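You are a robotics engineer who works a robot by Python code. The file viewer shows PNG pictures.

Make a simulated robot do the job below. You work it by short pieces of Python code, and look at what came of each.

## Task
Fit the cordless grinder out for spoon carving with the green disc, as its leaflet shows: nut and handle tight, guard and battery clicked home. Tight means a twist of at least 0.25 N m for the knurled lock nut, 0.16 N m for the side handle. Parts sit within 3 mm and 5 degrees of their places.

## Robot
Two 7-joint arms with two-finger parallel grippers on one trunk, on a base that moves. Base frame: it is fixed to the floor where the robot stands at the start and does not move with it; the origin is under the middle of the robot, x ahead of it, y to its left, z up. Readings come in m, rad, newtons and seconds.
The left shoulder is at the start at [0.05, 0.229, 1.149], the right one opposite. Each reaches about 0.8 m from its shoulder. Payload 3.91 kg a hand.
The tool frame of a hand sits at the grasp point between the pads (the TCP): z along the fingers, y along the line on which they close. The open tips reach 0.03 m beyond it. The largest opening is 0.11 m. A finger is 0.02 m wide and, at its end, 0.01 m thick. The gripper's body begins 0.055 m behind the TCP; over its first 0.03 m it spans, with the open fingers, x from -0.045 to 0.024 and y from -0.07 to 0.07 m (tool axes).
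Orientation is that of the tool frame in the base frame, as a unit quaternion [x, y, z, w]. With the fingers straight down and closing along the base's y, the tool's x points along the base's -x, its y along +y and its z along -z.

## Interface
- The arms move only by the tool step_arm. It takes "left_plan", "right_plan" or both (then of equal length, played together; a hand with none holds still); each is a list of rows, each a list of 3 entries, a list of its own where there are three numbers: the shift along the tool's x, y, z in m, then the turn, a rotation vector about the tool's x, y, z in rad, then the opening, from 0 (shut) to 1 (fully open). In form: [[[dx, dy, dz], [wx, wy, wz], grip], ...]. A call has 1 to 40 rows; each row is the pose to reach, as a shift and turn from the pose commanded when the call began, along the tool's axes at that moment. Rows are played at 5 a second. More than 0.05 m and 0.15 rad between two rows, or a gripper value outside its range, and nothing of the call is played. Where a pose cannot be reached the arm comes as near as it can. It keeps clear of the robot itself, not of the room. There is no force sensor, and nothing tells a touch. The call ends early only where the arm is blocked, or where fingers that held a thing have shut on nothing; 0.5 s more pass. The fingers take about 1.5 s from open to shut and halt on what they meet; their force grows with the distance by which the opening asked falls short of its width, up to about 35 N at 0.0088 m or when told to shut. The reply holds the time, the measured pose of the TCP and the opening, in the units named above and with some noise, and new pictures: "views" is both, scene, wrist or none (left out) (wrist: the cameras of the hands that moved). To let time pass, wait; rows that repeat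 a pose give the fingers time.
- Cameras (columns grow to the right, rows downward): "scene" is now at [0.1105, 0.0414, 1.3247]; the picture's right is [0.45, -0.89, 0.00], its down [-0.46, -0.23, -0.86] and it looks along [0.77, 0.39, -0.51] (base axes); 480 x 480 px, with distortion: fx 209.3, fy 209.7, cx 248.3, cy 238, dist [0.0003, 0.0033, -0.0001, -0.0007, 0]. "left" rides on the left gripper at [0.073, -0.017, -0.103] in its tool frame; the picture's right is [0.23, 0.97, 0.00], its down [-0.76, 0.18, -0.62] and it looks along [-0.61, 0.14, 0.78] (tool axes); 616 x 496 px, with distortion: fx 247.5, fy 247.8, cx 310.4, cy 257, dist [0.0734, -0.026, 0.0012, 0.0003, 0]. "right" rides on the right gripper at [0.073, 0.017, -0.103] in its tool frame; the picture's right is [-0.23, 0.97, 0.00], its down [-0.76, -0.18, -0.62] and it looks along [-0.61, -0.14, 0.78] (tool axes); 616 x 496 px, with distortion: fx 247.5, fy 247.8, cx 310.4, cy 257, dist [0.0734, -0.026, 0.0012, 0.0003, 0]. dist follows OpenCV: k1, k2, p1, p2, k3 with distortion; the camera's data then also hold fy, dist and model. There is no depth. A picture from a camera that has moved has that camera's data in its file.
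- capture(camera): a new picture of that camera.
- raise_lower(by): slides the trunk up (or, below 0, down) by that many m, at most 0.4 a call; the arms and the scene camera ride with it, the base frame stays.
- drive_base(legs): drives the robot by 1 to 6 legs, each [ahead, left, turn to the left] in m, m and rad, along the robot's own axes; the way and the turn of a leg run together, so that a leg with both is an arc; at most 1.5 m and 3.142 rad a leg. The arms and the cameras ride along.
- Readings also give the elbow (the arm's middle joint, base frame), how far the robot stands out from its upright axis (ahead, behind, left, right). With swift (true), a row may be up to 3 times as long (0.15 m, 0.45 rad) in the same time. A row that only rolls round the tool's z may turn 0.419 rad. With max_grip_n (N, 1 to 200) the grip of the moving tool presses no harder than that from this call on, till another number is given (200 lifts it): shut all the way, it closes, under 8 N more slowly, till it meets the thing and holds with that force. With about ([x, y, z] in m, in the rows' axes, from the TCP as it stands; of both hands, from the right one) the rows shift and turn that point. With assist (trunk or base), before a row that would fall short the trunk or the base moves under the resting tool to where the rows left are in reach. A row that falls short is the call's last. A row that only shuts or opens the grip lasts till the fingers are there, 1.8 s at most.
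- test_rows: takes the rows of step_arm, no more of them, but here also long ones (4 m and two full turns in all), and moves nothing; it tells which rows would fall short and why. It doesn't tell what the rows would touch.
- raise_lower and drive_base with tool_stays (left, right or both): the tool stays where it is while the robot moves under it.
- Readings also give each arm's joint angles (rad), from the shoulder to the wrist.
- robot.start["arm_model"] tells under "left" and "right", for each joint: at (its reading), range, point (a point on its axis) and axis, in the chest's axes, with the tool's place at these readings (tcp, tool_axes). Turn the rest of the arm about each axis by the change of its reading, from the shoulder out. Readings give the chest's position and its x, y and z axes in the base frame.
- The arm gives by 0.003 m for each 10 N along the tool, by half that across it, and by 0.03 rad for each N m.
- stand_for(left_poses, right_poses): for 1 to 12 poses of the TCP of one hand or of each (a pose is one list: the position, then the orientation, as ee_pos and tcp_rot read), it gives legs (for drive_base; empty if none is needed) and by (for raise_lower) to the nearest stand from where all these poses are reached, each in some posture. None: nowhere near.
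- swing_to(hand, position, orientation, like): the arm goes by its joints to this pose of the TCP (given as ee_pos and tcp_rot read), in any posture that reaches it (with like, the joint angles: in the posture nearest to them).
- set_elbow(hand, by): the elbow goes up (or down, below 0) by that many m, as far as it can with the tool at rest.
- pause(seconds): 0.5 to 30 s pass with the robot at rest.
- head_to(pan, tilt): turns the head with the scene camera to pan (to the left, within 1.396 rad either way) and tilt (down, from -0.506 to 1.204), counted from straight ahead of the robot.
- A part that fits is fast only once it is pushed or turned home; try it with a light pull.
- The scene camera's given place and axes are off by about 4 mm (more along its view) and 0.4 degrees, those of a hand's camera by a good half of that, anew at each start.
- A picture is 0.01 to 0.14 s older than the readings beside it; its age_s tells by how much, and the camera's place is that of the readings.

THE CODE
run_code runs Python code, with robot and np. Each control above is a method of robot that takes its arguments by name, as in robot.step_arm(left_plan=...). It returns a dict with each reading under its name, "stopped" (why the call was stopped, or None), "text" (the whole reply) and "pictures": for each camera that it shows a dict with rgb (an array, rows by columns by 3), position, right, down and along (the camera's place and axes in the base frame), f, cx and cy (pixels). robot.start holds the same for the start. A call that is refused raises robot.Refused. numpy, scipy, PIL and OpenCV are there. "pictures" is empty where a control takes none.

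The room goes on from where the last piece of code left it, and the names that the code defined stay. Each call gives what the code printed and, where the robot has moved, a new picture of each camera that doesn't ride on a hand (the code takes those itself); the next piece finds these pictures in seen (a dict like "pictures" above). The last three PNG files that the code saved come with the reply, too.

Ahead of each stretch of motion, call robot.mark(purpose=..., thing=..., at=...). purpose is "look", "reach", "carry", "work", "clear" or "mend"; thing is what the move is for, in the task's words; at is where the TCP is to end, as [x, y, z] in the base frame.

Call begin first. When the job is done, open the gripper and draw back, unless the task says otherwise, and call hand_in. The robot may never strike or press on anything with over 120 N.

Request:
begin()

```text
The code runs in /workdir/runs/start0.
clock: 0.0
left_ee_pos: [0.2824, 0.3059, 1.2074]
left_tcp_rot: [0.0, 1.0, 0.0, 0.0]
left_opening: 0.1101
left_joint angles: [0.115, 2.166, 0.492, 2.059, -0.749, 1.744, -2.457]
left_elbow: [0.0471, 0.4803, 1.332]
right_ee_pos: [0.4166, -0.0196, 1.2403]
right_tcp_rot: [0.0, 1.0, 0.0, 0.0]
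right_opening: 0.1097
right_joint angles: [2.053, 0.197, -1.304, 1.316, -1.162, 2.011, -1.866]
right_elbow: [0.3232, -0.271, 1.2941]
trunk travel left (down, up): [-0.369, 0.134]
robot x, y, heading: [0.0019, 0.002, 0.006]
stands out: [0.461, 0.295, 0.555, 0.339]
chest position: [0.001, 0.0001, 1.1494]
chest axes: [[1.0, 0.0, 0.0], [0.0, 1.0, 0.0], [0.0, 0.0, 1.0]]
head pan, tilt: [0.471, 0.538]
at 0 s; pictures: scene
```

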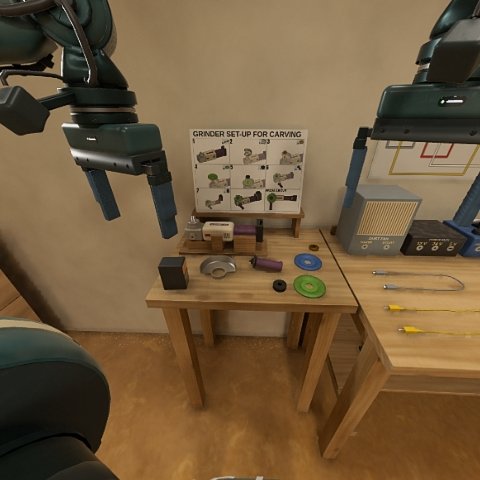

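```python
import cv2, json
from PIL import Image
s=robot.start
print(s.keys())
for k,v in s.items():
    if k not in('pictures','text'): print(k,v)
print(s['text'])
p=s['pictures']['scene']
print({k:v for k,v in p.items() if k!='rgb'})
def save(p,name,box=None,sc=1):
    im=p['rgb'] if isinstance(p,dict) else p
    if box: im=im[box[1]:box[3],box[0]:box[2]]
    im=cv2.resize(im,None,fx=sc,fy=sc,interpolation=cv2.INTER_CUBIC)
    Image.fromarray(im).save(name)
save(p,'a.png',(140,120,370,320),5)
L=robot.capture(camera='left');R=robot.capture(camera='right')
save(L['pictures']['left'],'l.png',sc=2);save(R['pictures']['right'],'r.png',sc=2)
```

```text
dict_keys(['stopped', 'text', 'clock', 'left_ee_pos', 'left_tcp_rot', 'left_opening', 'left_joint angles', 'left_elbow', 'right_ee_pos', 'right_tcp_rot', 'right_opening', 'right_joint angles', 'right_elbow', 'trunk travel left (down, up)', 'robot x, y, heading', 'stands out', 'chest position', 'chest axes', 'head pan, tilt', 'pictures', 'arm_model'])
stopped None
clock 0.0
left_ee_pos [0.2824, 0.3059, 1.2074]
left_tcp_rot [0.0, 1.0, 0.0, 0.0]
left_opening 0.1101
left_joint angles [0.115, 2.166, 0.492, 2.059, -0.749, 1.744, -2.457]
left_elbow [0.0471, 0.4803, 1.332]
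right_ee_pos [0.4166, -0.0196, 1.2403]
right_tcp_rot [0.0, 1.0, 0.0, 0.0]
right_opening 0.1097
right_joint angles [2.053, 0.197, -1.304, 1.316, -1.162, 2.011, -1.866]
right_elbow [0.3232, -0.271, 1.2941]
trunk travel left (down, up) [-0.369, 0.134]
robot x, y, heading [0.0019, 0.002, 0.006]
stands out [0.461, 0.295, 0.555, 0.339]
chest position [0.001, 0.0001, 1.1494]
chest axes [[1.0, 0.0, 0.0], [0.0, 1.0, 0.0], [0.0, 0.0, 1.0]]
head pan, tilt [0.471, 0.538]
arm_model {'left': {'at': [0.11554, 2.1656, 0.49183, 2.05862, -0.74962, 1.74323, -2.4583], 'range': [[-1.15192, 2.96706], [-0.40143, 2.56563], [-2.56563, 2.56563], [0.03491, 2.51327], [-2.86234, 2.86234], [-2.00713, 2.00713], [-3.00197, 3.00197]], 'point': [[0.05, 0.1646, 0.0], [0.05, 0.229, 0.0], [0.044, 0.306, 0.0518], [0.0466, 0.4805, 0.1824], [0.1266, 0.4329, 0.2133], [0.2824, 0.306, 0.2484], [0.2824, 0.306, 0.1934]], 'axis': [[0.0, -1.0, 0.0], [0.9933, 0.0, 0.1153], [0.0646, -0.8282, -0.5567], [0.5532, 0.494, -0.6708], [-0.7639, 0.622, -0.172], [0.6313, 0.7755, 0.0006], [-0.0008, -0.0001, 1.0]], 'slides': [False, False, False, False, False, False, False], 'tcp': [0.2825, 0.306, 0.0584], 'tool_axes': [[-1.0, -0.0001, -0.0008], [-0.0001, 1.0, 0.0001], [0.0008, 0.0001, -1.0]]}, 'right': {'at': [2.05286, 0.19792, -1.30428, 1.31598, -1.16309, 2.00992, -1.86646], 'range': [[-1.15192, 2.96706], [-0.40143, 2.56563], [-2.56563, 2.56563], [0.03491, 2.51327], [-2.86234, 2.86234], [-2.00713, 2.00713], [-3.00197, 3.00197]], 'point': [[0.05, -0.1646, 0.0], [0.05, -0.229, 0.0], [0.1308, -0.2473, 0.0423], [0.3202, -0.271, 0.1473], [0.3621, -0.1965, 0.1954], [0.4158, -0.0199, 0.2822], [0.4158, -0.0199, 0.2272]], 'axis': [[0.0, -1.0, 0.0], [0.4636, 0.0, -0.886], [0.8687, -0.1967, 0.4546], [-0.4931, -0.2582, 0.8307], [0.2634, 0.8658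, 0.4255], [-0.9567, 0.2911, 0.0], [0.0002, 0.0004, -1.0]], 'slides': [False, False, False, False, False, False, False], 'tcp': [0.4159, -0.0198, 0.0922], 'tool_axes': [[-1.0, -0.0003, -0.0002], [-0.0003, 1.0, 0.0004], [0.0002, 0.0004, -1.0]]}}
clock: 0.0
left_ee_pos: [0.2824, 0.3059, 1.2074]
left_tcp_rot: [0.0, 1.0, 0.0, 0.0]
left_opening: 0.1101
left_joint angles: [0.115, 2.166, 0.492, 2.059, -0.749, 1.744, -2.457]
left_elbow: [0.0471, 0.4803, 1.332]
right_ee_pos: [0.4166, -0.0196, 1.2403]
right_tcp_rot: [0.0, 1.0, 0.0, 0.0]
right_opening: 0.1097
right_joint angles: [2.053, 0.197, -1.304, 1.316, -1.162, 2.011, -1.866]
right_elbow: [0.3232, -0.271, 1.2941]
trunk travel left (down, up): [-0.369, 0.134]
robot x, y, heading: [0.0019, 0.002, 0.006]
stands out: [0.461, 0.295, 0.555, 0.339]
chest position: [0.001, 0.0001, 1.1494]
chest axes: [[1.0, 0.0, 0.0], [0.0, 1.0, 0.0], [0.0, 0.0, 1.0]]
head pan, tilt: [0.471, 0.538]
{'position': array([0.1105, 0.0414, 1.3247]), 'right': array([ 0.4538, -0.8911,  0.    ]), 'down': array([-0.4558, -0.2321, -0.8593]), 'along': array([ 0.7657,  0.3899, -0.5115]), 'f': 209.3, 'cx': 248.3, 'cy': 238.0, 'fy': 209.7, 'dist': array([ 0.0003,  0.0033, -0.0001, -0.0007,  0.    ]), 'model': 'radial', 'age_s': 0.038}
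at 0 s; pictures: a.png, l.png, r.png
```

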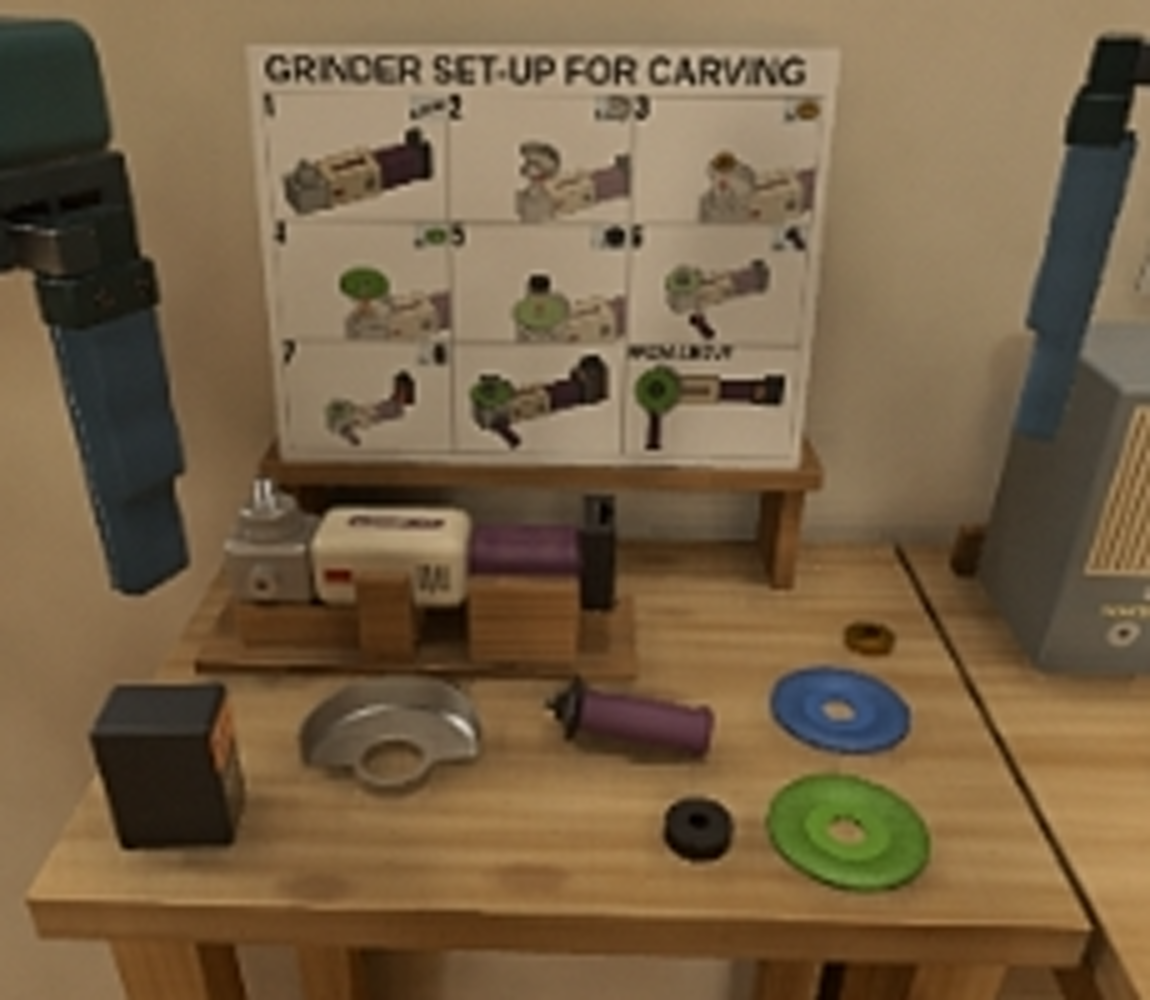

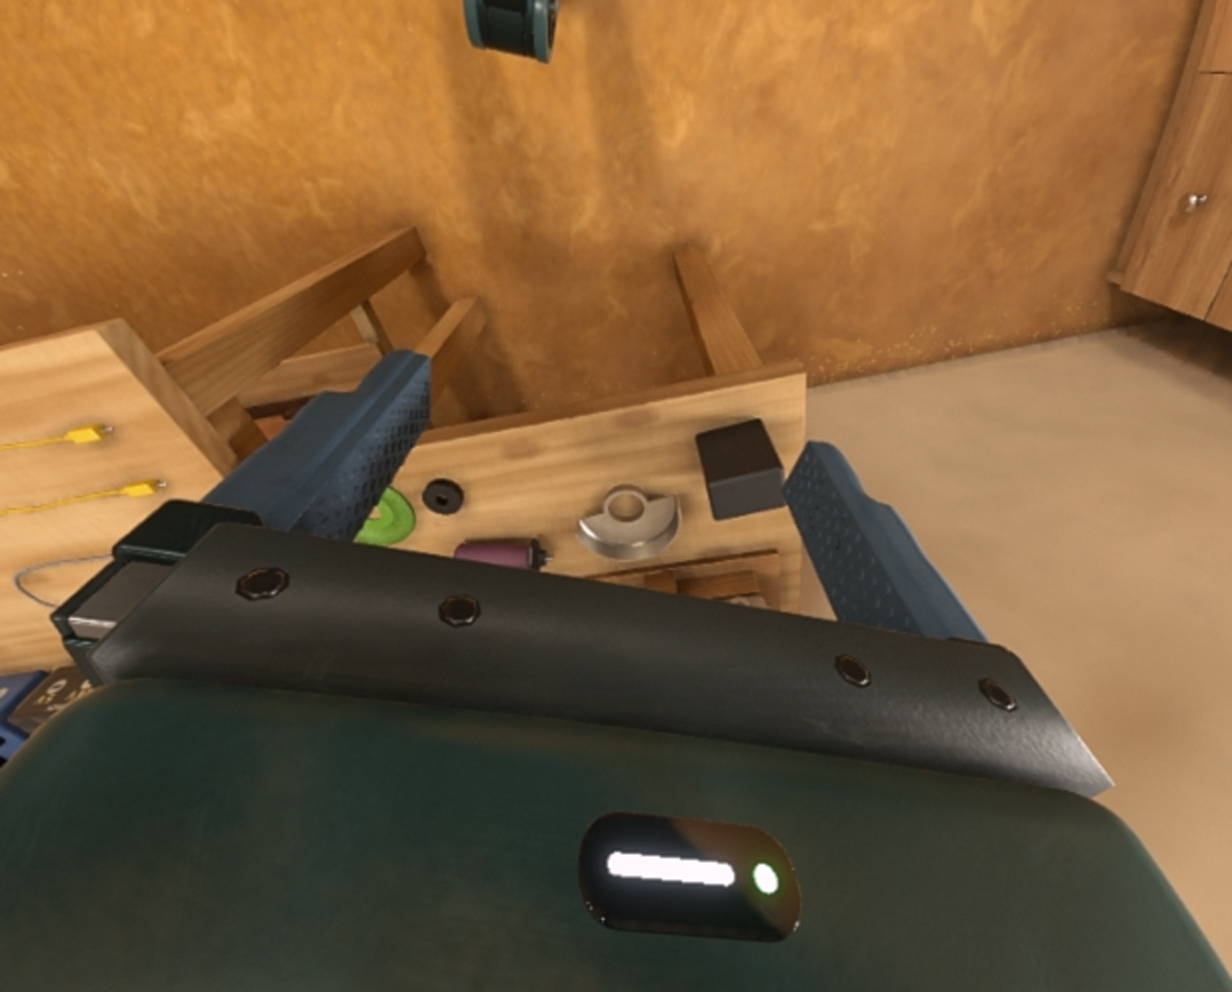

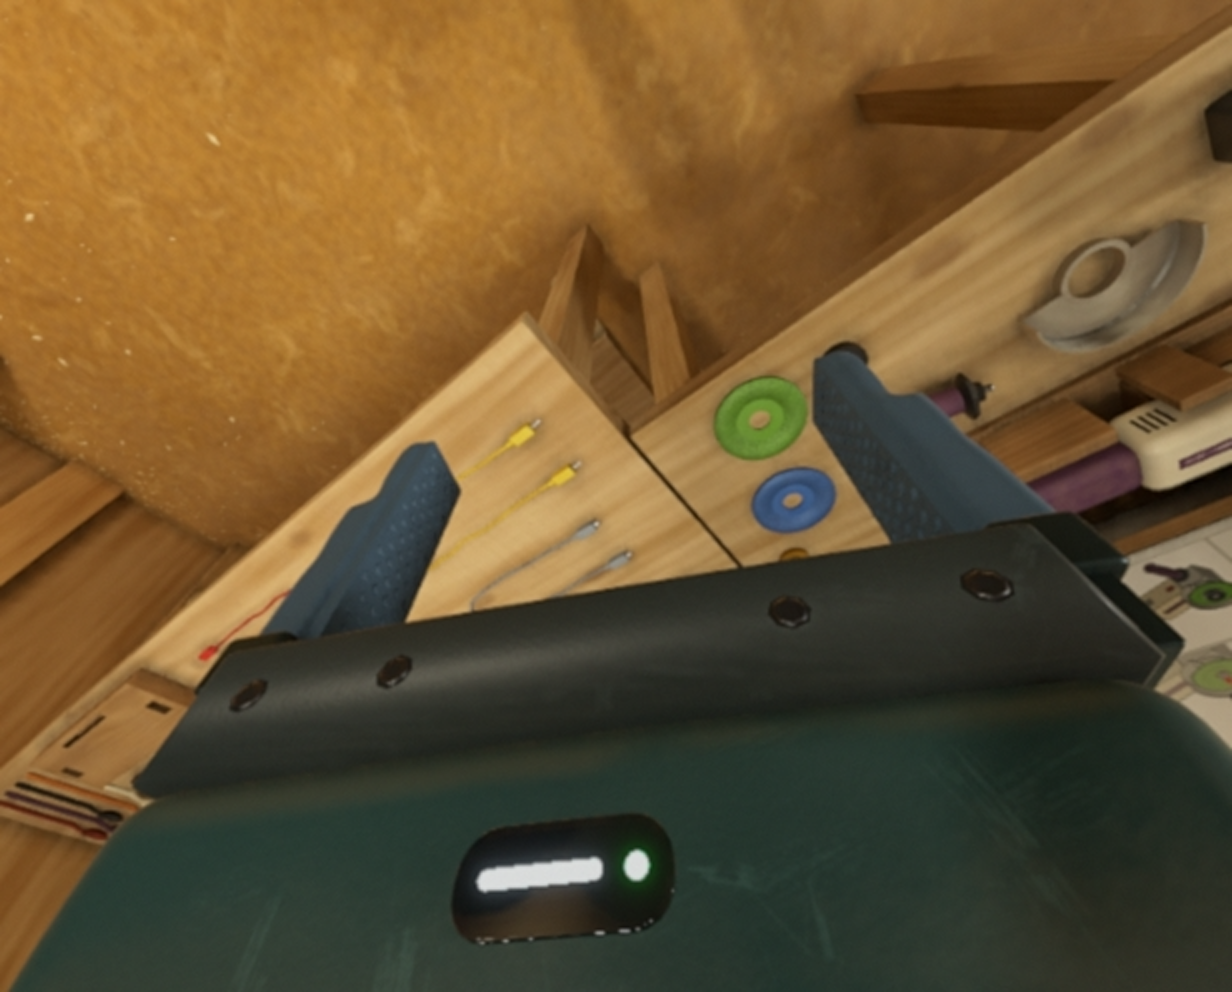

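```python
from scipy.spatial.transform import Rotation as Rot
np.set_printoptions(precision=4,suppress=True)
def Kmat(p): return np.array([[p['f'],0,p['cx']],[0,p.get('fy',p['f']),p['cy']],[0,0,1]])
def Rcam(p):
    M=np.array([p['right'],p['down'],p['along']],float).T
    U,_,Vt=np.linalg.svd(M); return U@Vt
def ray(p,u,v):
    x=cv2.undistortPointsIter(np.array([[[u,v]]],float),Kmat(p),np.array(p['dist'],float),None,None,(3,100,1e-9))[0,0]
    d=Rcam(p)@np.array([x[0],x[1],1]); return np.array(p['position'],float),d/np.linalg.norm(d)
def proj(p,X):
    X=np.atleast_2d(np.array(X,float)); Xc=(X-np.array(p['position']))@Rcam(p)
    return cv2.projectPoints(Xc.reshape(-1,1,3),np.zeros(3),np.zeros(3),Kmat(p),np.array(p['dist'],float))[0].reshape(-1,2)
def onz(p,u,v,z):
    o,d=ray(p,u,v); return o+d*(z-o[2])/d[2]
def tri(*obs):
    A=np.zeros((3,3));b=np.zeros(3);rs=[]
    for p,u,v in obs:
        o,d=ray(p,u,v);M=np.eye(3)-np.outer(d,d);A+=M;b+=M@o;rs.append((o,M))
    X=np.linalg.solve(A,b); return X,np.array([np.linalg.norm(M@(X-o)) for o,M in rs])
def px(X,Y,x0=0,y0=0,sc=1): return (x0+(X+.5)/sc-.5,y0+(Y+.5)/sc-.5)
S0=p;L0=L['pictures']['left'];R0=R['pictures']['right']
a=lambda X,Y:(S0,*px(X,Y,140,120,5)); l=lambda X,Y:(L0,*px(X,Y,sc=2)); r=lambda X,Y:(R0,*px(X,Y,sc=2))
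print('corner',tri(a(30,903),l(805,373)))
print('nut',tri(a(698,822),l(441,497)))
print('green',tri(a(845,828),r(760,418)))
print('blue',tri(a(840,709),r(793,499)))
print('guard ring',tri(a(392,762),l(625,505),r(1094,269)))
print('handle tip',tri(a(547,706),l(551,558),r(992,387)))
# stack several frames
def stack(cam,n=6):
    ps=[robot.capture(camera=cam)['pictures'][cam] for i in range(n)]
    q=dict(ps[-1]); q['rgb']=np.clip(np.mean([x['rgb'].astype(float) for x in ps],0)+.5,0,255).astype(np.uint8)
    for k in('position','right','down','along'): q[k]=np.mean([x[k] for x in ps],0)
    return q
S0s=stack('scene')
save(S0s,'a.png',(185,125,312,218),9)
print(robot.capture(camera='scene')['text'])
```

```text
corner (array([0.353 , 0.4948, 0.8667]), array([0.0016, 0.0016]))
nut (array([0.5649, 0.1724, 0.8838]), array([0.0051, 0.0051]))
green (array([0.6177, 0.0885, 0.8727]), array([0.0047, 0.0047]))
blue (array([0.7315, 0.1192, 0.8756]), array([0.0045, 0.0045]))
guard ring (array([0.5427, 0.3706, 0.868 ]), array([0.0073, 0.005 , 0.005 ]))
handle tip (array([0.6288, 0.3006, 0.8823]), array([0.0053, 0.0047, 0.003 ]))
taken
at 0 s; pictures: a.png
```

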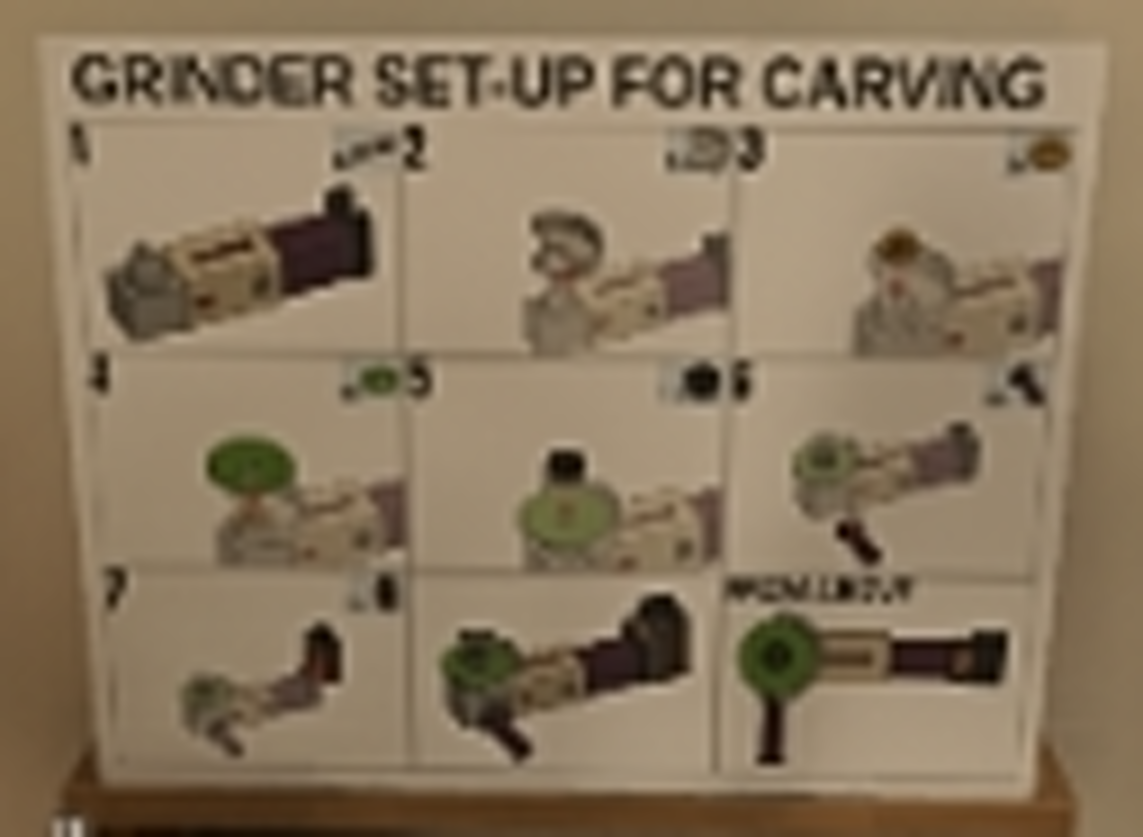

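```python
zt=0.868
for n,o in dict(FL=a(30,903),FR=a(1090,928),BR=a(897,545),FLl=l(805,373),Fl=l(430,448),FRr=r(630,437),Fr=r(1230,22),T2r=r(527,316),T2l=l(100,322),
                bat_fl=a(120,846),bat_fr=a(236,843),crFL=a(197,670),crFR=a(636,677),flange=a(868,640)).items():
    print(n,onz(*o,zt))
print('T2',onz(S0,391,368,zt))
print('floor legs',onz(S0,197,409,0),onz(S0,304,413,0),onz(S0,328,459,0))
print('wall',onz(S0,100,333,0),onz(S0,280,337,0))
print(robot.capture(camera='left')['pictures']['left']['position'],L0['position'])
print([m for m in dir(robot) if not m.startswith('_')])
save(S0s,'a.png',None,2.4)
```

```text
FL [0.3539 0.4931 0.868 ]
FR [ 0.6077 -0.0457  0.868 ]
BR [1.0177 0.1371 0.868 ]
FLl [0.351  0.4947 0.868 ]
Fl [0.5106 0.1594 0.868 ]
FRr [ 0.6097 -0.0539  0.868 ]
Fr [0.3913 0.409  0.868 ]
T2r [ 0.465  -0.1192  0.868 ]
T2l [ 0.4489 -0.1031  0.868 ]
bat_fl [0.4101 0.4819 0.868 ]
bat_fr [0.4438 0.421  0.868 ]
crFL [0.5722 0.5712 0.868 ]
crFR [0.7147 0.2711 0.868 ]
flange [0.8447 0.1266 0.868 ]
T2 [ 0.4575 -0.1166  0.868 ]
floor legs [0.4212 0.4993 0.    ] [ 0.6574 -0.0025  0.    ] [ 0.5417 -0.1387  0.    ]
wall [0.4629 1.3875 0.    ] [1.005  0.2511 0.    ]
[0.2088 0.2884 1.3082] [0.2088 0.2884 1.3082]
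['Refused', 'start']
at 0 s; pictures: a.png
```

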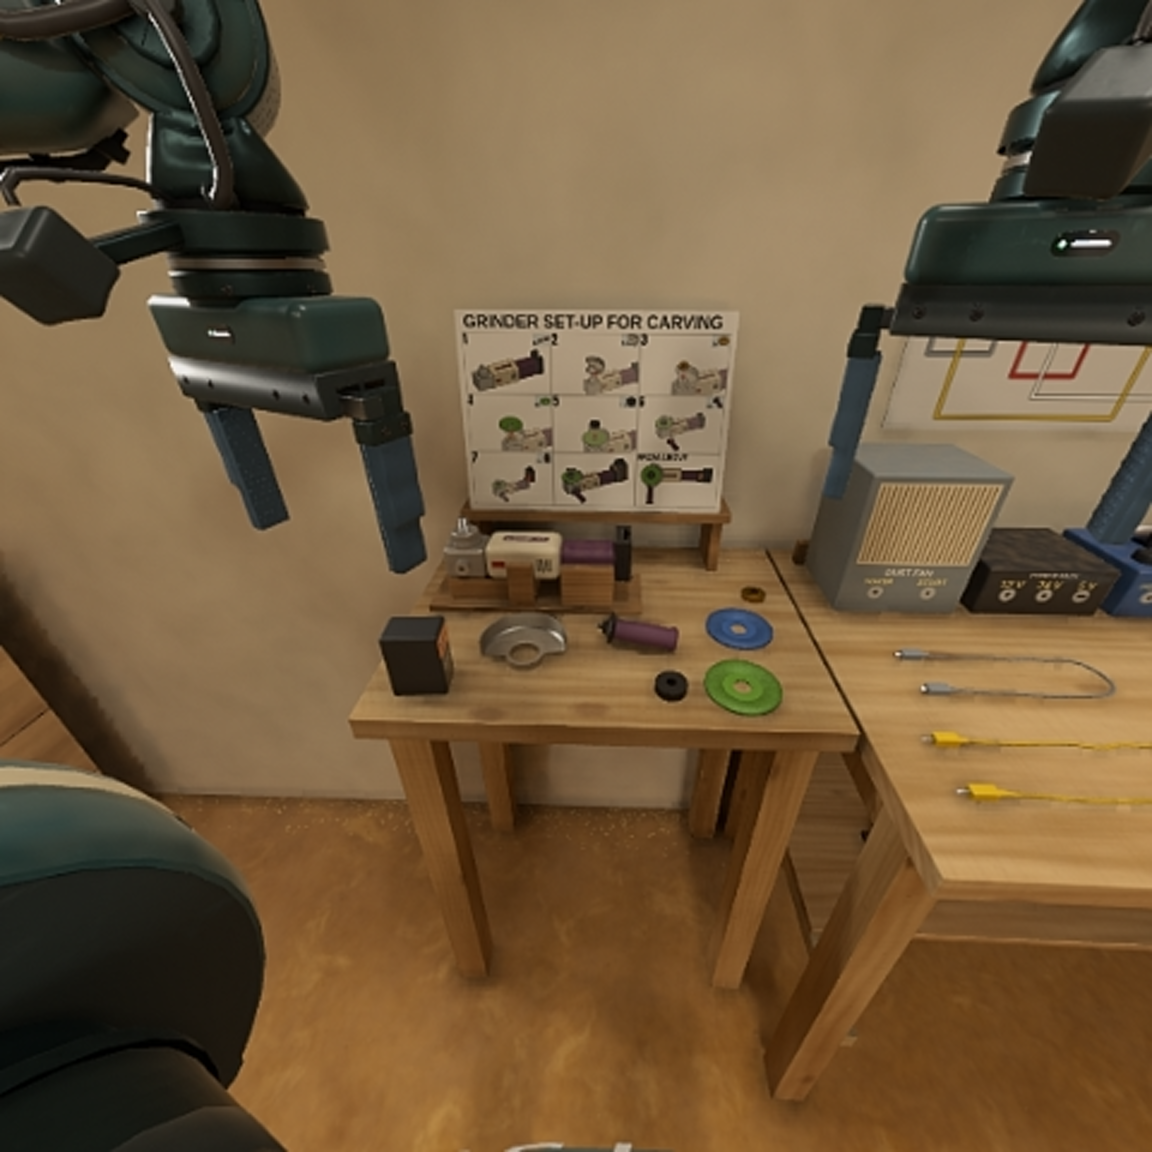

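```python
TH=0.44
def Rz(a): return Rot.from_rotvec([0,0,a]).as_matrix()
def Rx(a): return Rot.from_rotvec([a,0,0]).as_matrix()
def Ry(a): return Rot.from_rotvec([0,a,0]).as_matrix()
RT=Rz(TH)
def T(X): return np.array(X,float)@RT      # base -> table axes
def B(X): return np.array(X,float)@RT.T
print('wheel',onz(*l(510,55),0.05))
robot.mark(purpose='look',thing='grinder and its parts',at=list(s['left_ee_pos']))
o=robot.head_to(pan=-0.12,tilt=0.78)
print(o['text'])
S1=stack('scene');save(S1,'a.png',None,2.4)
```

```text
wheel [0.1878 0.0753 0.05  ]
clock: 1.4
left_ee_pos: [0.2824, 0.3059, 1.2075]
left_tcp_rot: [0.0, 1.0, 0.0, 0.0]
left_opening: 0.1101
left_joint angles: [0.115, 2.166, 0.492, 2.059, -0.75, 1.744, -2.457]
left_elbow: [0.0471, 0.4803, 1.332]
right_ee_pos: [0.4166, -0.0196, 1.2403]
right_tcp_rot: [0.0, 1.0, 0.0, 0.0]
right_opening: 0.1097
right_joint angles: [2.053, 0.197, -1.304, 1.316, -1.162, 2.011, -1.866]
right_elbow: [0.3232, -0.271, 1.2941]
trunk travel left (down, up): [-0.369, 0.134]
robot x, y, heading: [0.0019, 0.002, 0.006]
stands out: [0.461, 0.295, 0.555, 0.339]
chest position: [0.001, 0.0001, 1.1494]
chest axes: [[1.0, 0.0, 0.0], [0.0, 1.0, 0.0], [0.0, 0.0, 1.0]]
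head pan, tilt: [-0.12, 0.782]
at 1 s; pictures: scene, a.png
```

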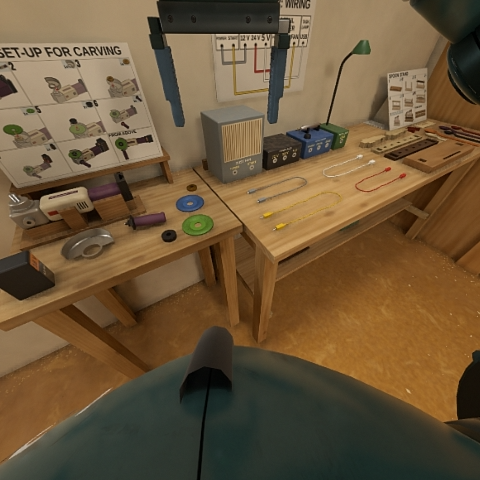

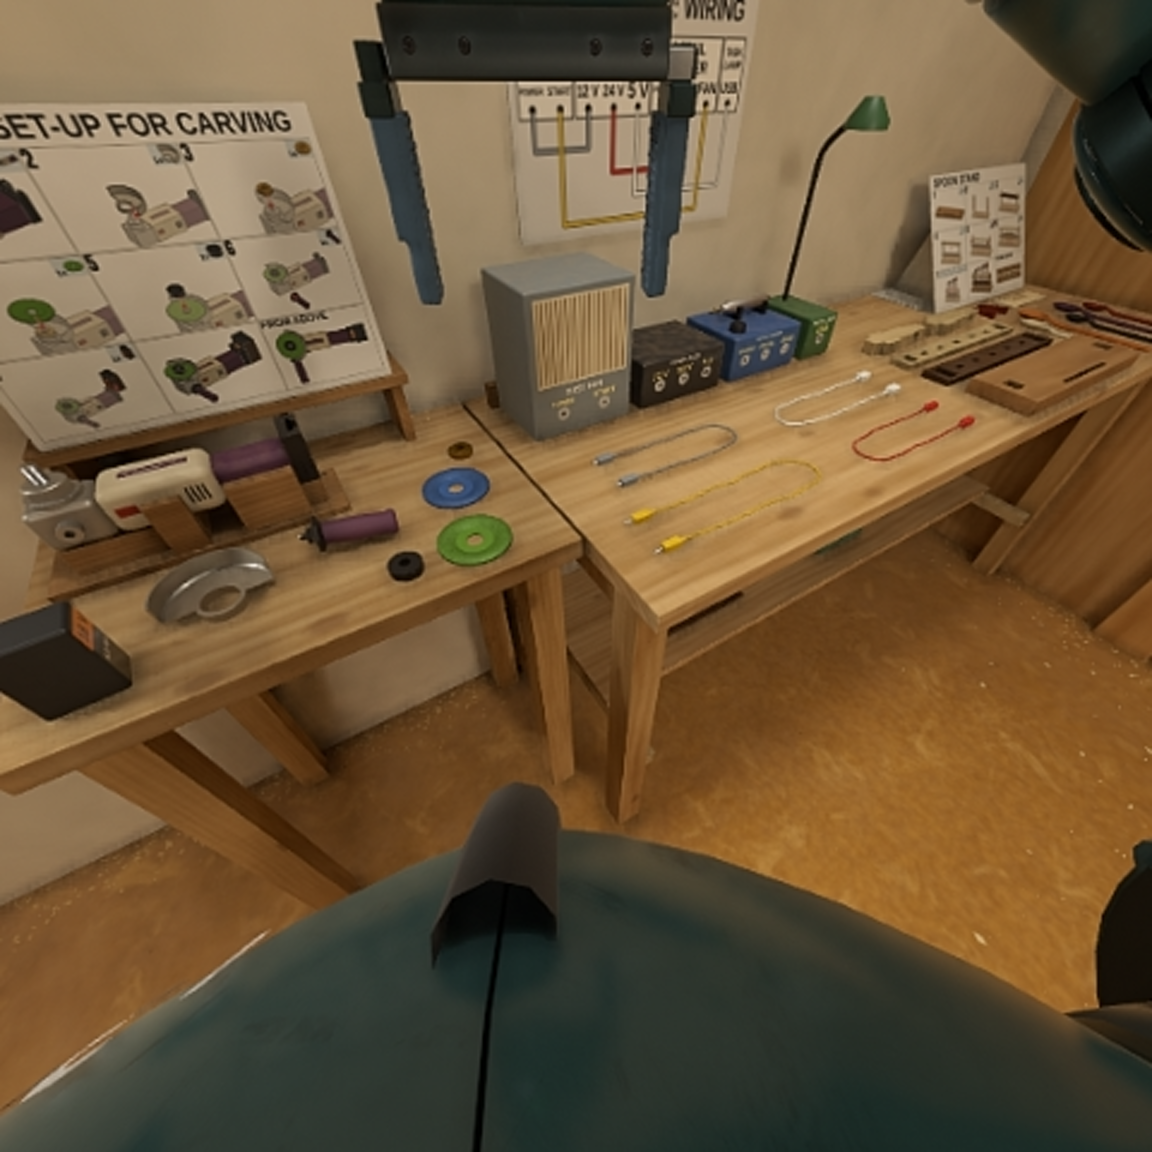

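```python
save(S1,'a.png',(0,35,170,195),7)
save(S1,'b.png',(0,165,220,305),6)
print(S1['position'])
def Rdown(yaw=0,tilt=0):
    # table-frame orientation: fingers down, camera toward robot at yaw 0; tilt>0 points the fingers forward (away from the camera side)
    return Rz(yaw)@Ry(-tilt)@np.diag([-1.,1,-1])
def pose(P,Rm): return list(map(float,B(P)))+list(map(float,Rot.from_matrix(RT@Rm).as_quat()))
rp=[pose([0.80,0.23,1.0],Rdown(0)),pose([0.82,-0.245,0.895],Rdown(0)),pose([0.6,-0.18,0.895],Rdown(0))]
print(robot.stand_for(right_poses=rp)['text'])
```

```text
[ 0.1111 -0.0099  1.3034]
legs: [[0.15, 0.225, 0.0], [0.0, 0.0, 1.047]]
by: 0.0
at 1 s; pictures: scene, a.png, b.png
```

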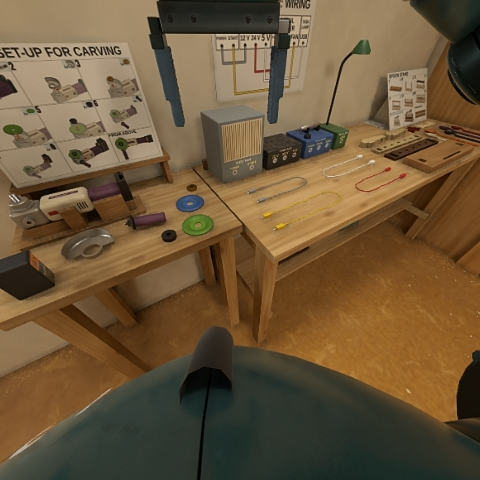

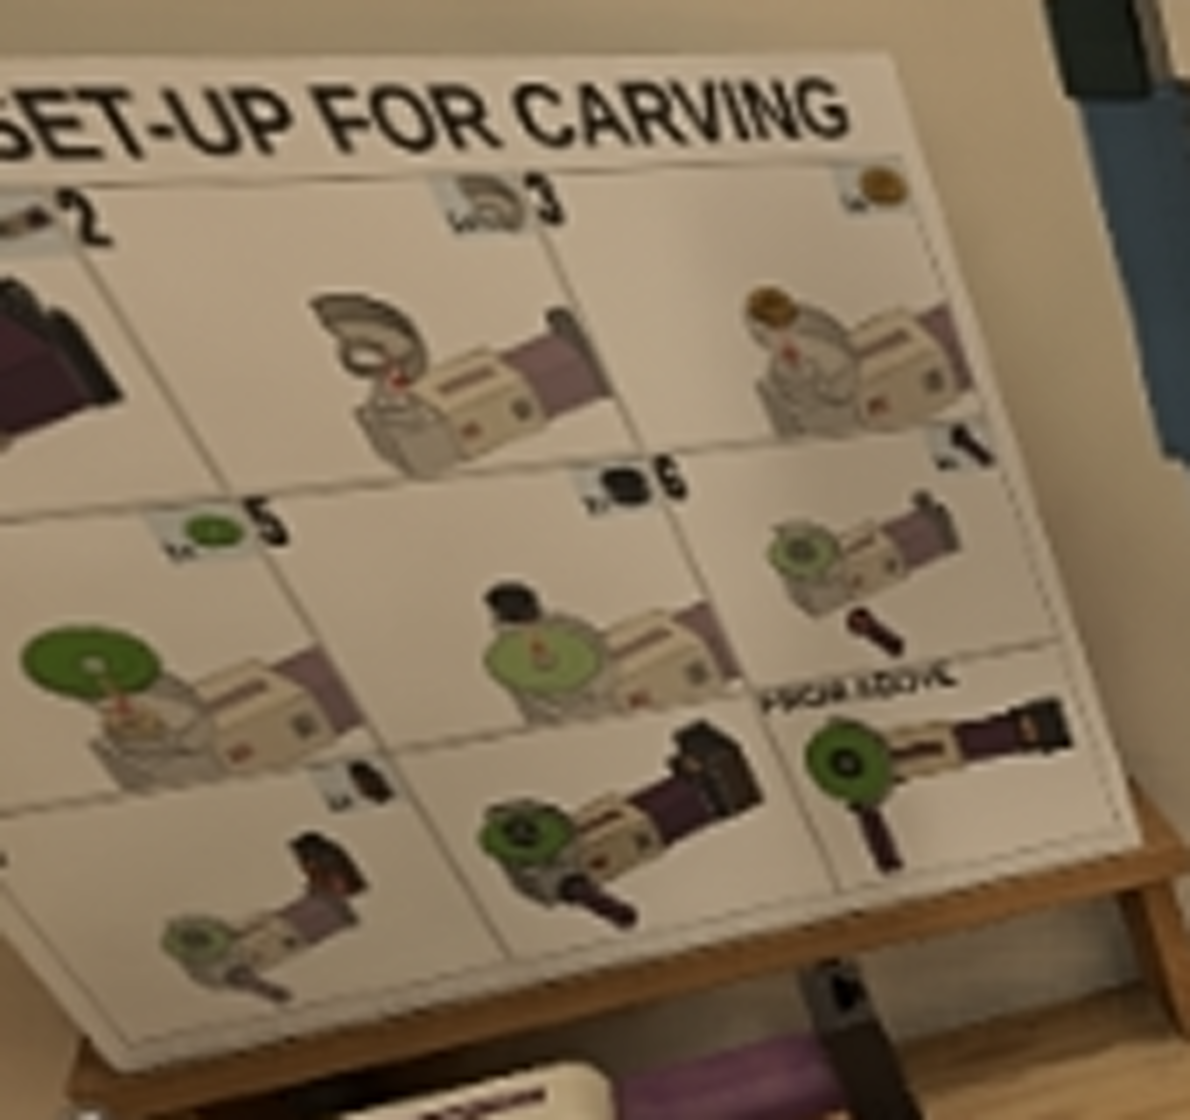

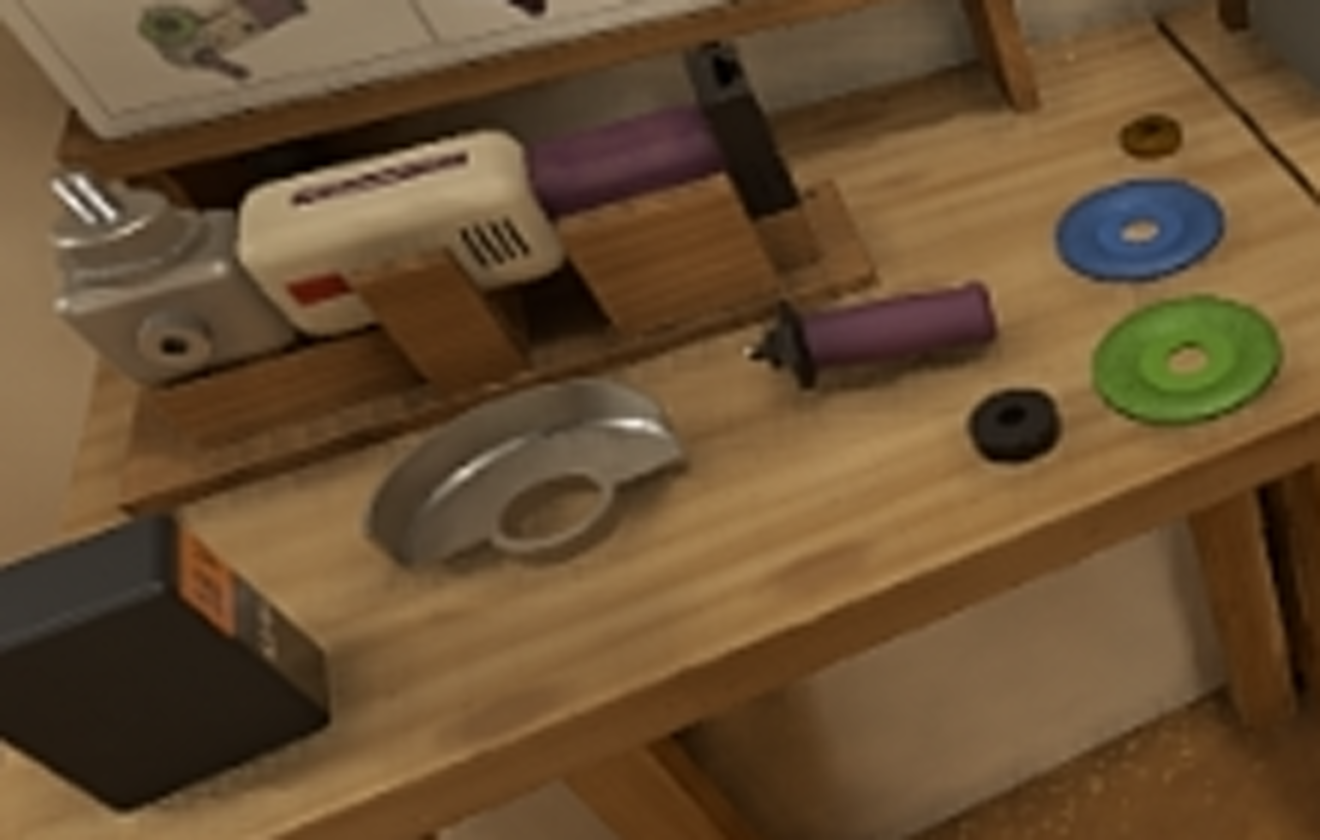

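```python
AM=s['arm_model']
def fk(h,q,full=False):
    m=AM[h];Rm=np.eye(3);t=np.zeros(3);pts=[];axs=[]
    for i in range(7):
        ax=np.array(m['axis'][i]);ax=ax/np.linalg.norm(ax);pt=np.array(m['point'][i])
        pts.append(Rm@pt+t);axs.append(Rm@ax)
        Ri=Rot.from_rotvec(ax*(q[i]-m['at'][i])).as_matrix();ti=pt-Ri@pt
        t=Rm@ti+t;Rm=Rm@Ri
    P=Rm@np.array(m['tcp'])+t;Rt=Rm@np.array(m['tool_axes']).T
    return (P,Rt,np.array(pts),np.array(axs)) if full else (P,Rt)
for h in('left','right'):
    for e in (0.035,0.3,0.6,1.0,2.51):
        P,Rt,pts,axs=fk(h,[0,0,0,e,0,0,0],True)
        print(h,e,np.linalg.norm(pts[5]-pts[1]))
    P,Rt,pts,axs=fk(h,[0,0,0,0,0,0,0],True);print(P,Rt,pts,axs,sep='\n')
for n,(u,v,z) in dict(spindle=(*px(262,485,140,120,5),0.99),flange=(*px(868,636,140,120,5),0.875),bat=(*px(160,710,140,120,5),0.95),foot=(*px(600,510,140,120,5),0.97)).items(): print(n,T(onz(S0,u,v,z)))
```

```text
left 0.035 0.6106768468400082
left 0.3 0.6091930941119742
left 0.6 0.5946376895848308
left 1.0 0.5545634475796563
left 2.51 0.2276499426244571
[ 0.0501  0.2291 -0.8001]
[[-1.      0.0001 -0.0001]
 [ 0.0001  1.      0.0001]
 [ 0.0001  0.0001 -1.    ]]
[[ 0.05    0.1646  0.    ]
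 [ 0.05    0.229   0.    ]
 [ 0.05    0.229  -0.093 ]
 [ 0.07    0.229  -0.3101]
 [ 0.0501  0.229  -0.4061]
 [ 0.0501  0.2291 -0.6101]
 [ 0.0501  0.2291 -0.6651]]
[[ 0.     -1.      0.    ]
 [ 1.      0.      0.    ]
 [-0.     -0.0001  1.    ]
 [-0.0001 -1.     -0.0001]
 [-0.0001 -0.0001  1.    ]
 [-0.0001 -1.     -0.0001]
 [ 0.0001 -0.0001  1.    ]]
right 0.035 0.6105363585135014
right 0.3 0.6090729544161814
right 0.6 0.5945430588290209
right 1.0 0.5545059404268153
right 2.51 0.22773805354456042
[ 0.0502 -0.229  -0.7999]
[[-1.      0.0001  0.0001]
 [ 0.0001  1.      0.0001]
 [-0.0001  0.0001 -1.    ]]
[[ 0.05   -0.1646  0.    ]
 [ 0.05   -0.229   0.    ]
 [ 0.05   -0.229  -0.093 ]
 [ 0.0701 -0.229  -0.3099]
 [ 0.05   -0.229  -0.406 ]
 [ 0.05   -0.2291 -0.6099]
 [ 0.0501 -0.2291 -0.6649]]
[[ 0.     -1.      0.    ]
 [-1.      0.     -0.    ]
 [ 0.0001 -0.0001 -1.    ]
 [ 0.     -1.      0.    ]
 [ 0.0002 -0.     -1.    ]
 [-0.0001 -1.     -0.    ]
 [ 0.0001  0.0001 -1.    ]]
spindle [0.8304 0.2249 0.99  ]
flange [ 0.8132 -0.243   0.875 ]
bat [0.6044 0.2312 0.95  ]
foot [ 0.8365 -0.0304  0.97  ]
at 1 s; pictures: none, as the robot has not moved
```

```python
def leg_to(cur,tgt):
    th=tgt[2]-cur[2];d=Rz(-cur[2])[:2,:2]@(np.array(tgt[:2])-np.array(cur[:2]))
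    if abs(th)>1e-4:
        V=np.array([[np.sin(th),-(1-np.cos(th))],[1-np.cos(th),np.sin(th)]])/th; d=np.linalg.solve(V,d)
    return [float(d[0]),float(d[1]),float(th)]
tg=B([0.23,0.15,0]);tg[2]=TH+0.35
robot.mark(purpose='reach',thing='guard',at=list(map(float,B([0.63,0.27,1.24]))))
o=robot.drive_base(legs=[leg_to([0,0,0],tg)])
print(o['text'],T(o['chest position']))
S2=stack('scene');R2=stack('right')
save(S2,'a.png',(200,0,480,200),5);save(S2,'b.png',(200,160,480,360),5);save(R2,'r.png',sc=2)
```

```text
clock: 4.2
left_ee_pos: [0.1298, 0.6481, 1.2072]
left_tcp_rot: [-0.383, 0.924, -0.001, -0.001]
left_opening: 0.1101
left_joint angles: [0.115, 2.166, 0.492, 2.059, -0.75, 1.744, -2.457]
left_elbow: [-0.1633, 0.6057, 1.3295]
right_ee_pos: [0.4535, 0.5119, 1.24]
right_tcp_rot: [-0.383, 0.924, 0.0, 0.0]
right_opening: 0.1097
right_joint angles: [2.053, 0.197, -1.304, 1.316, -1.162, 2.011, -1.866]
right_elbow: [0.564, 0.2675, 1.2962]
trunk travel left (down, up): [-0.369, 0.134]
robot x, y, heading: [0.1464, 0.2331, 0.783]
stands out: [0.461, 0.295, 0.555, 0.339]
chest position: [0.1453, 0.2313, 1.1492]
chest axes: [[0.707, 0.7072, -0.0001], [-0.7072, 0.707, -0.0002], [0.0, 0.0002, 1.0]]
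head pan, tilt: [-0.12, 0.782] [0.23   0.1474 1.1492]
at 4 s; pictures: scene, a.png, b.png, r.png
```

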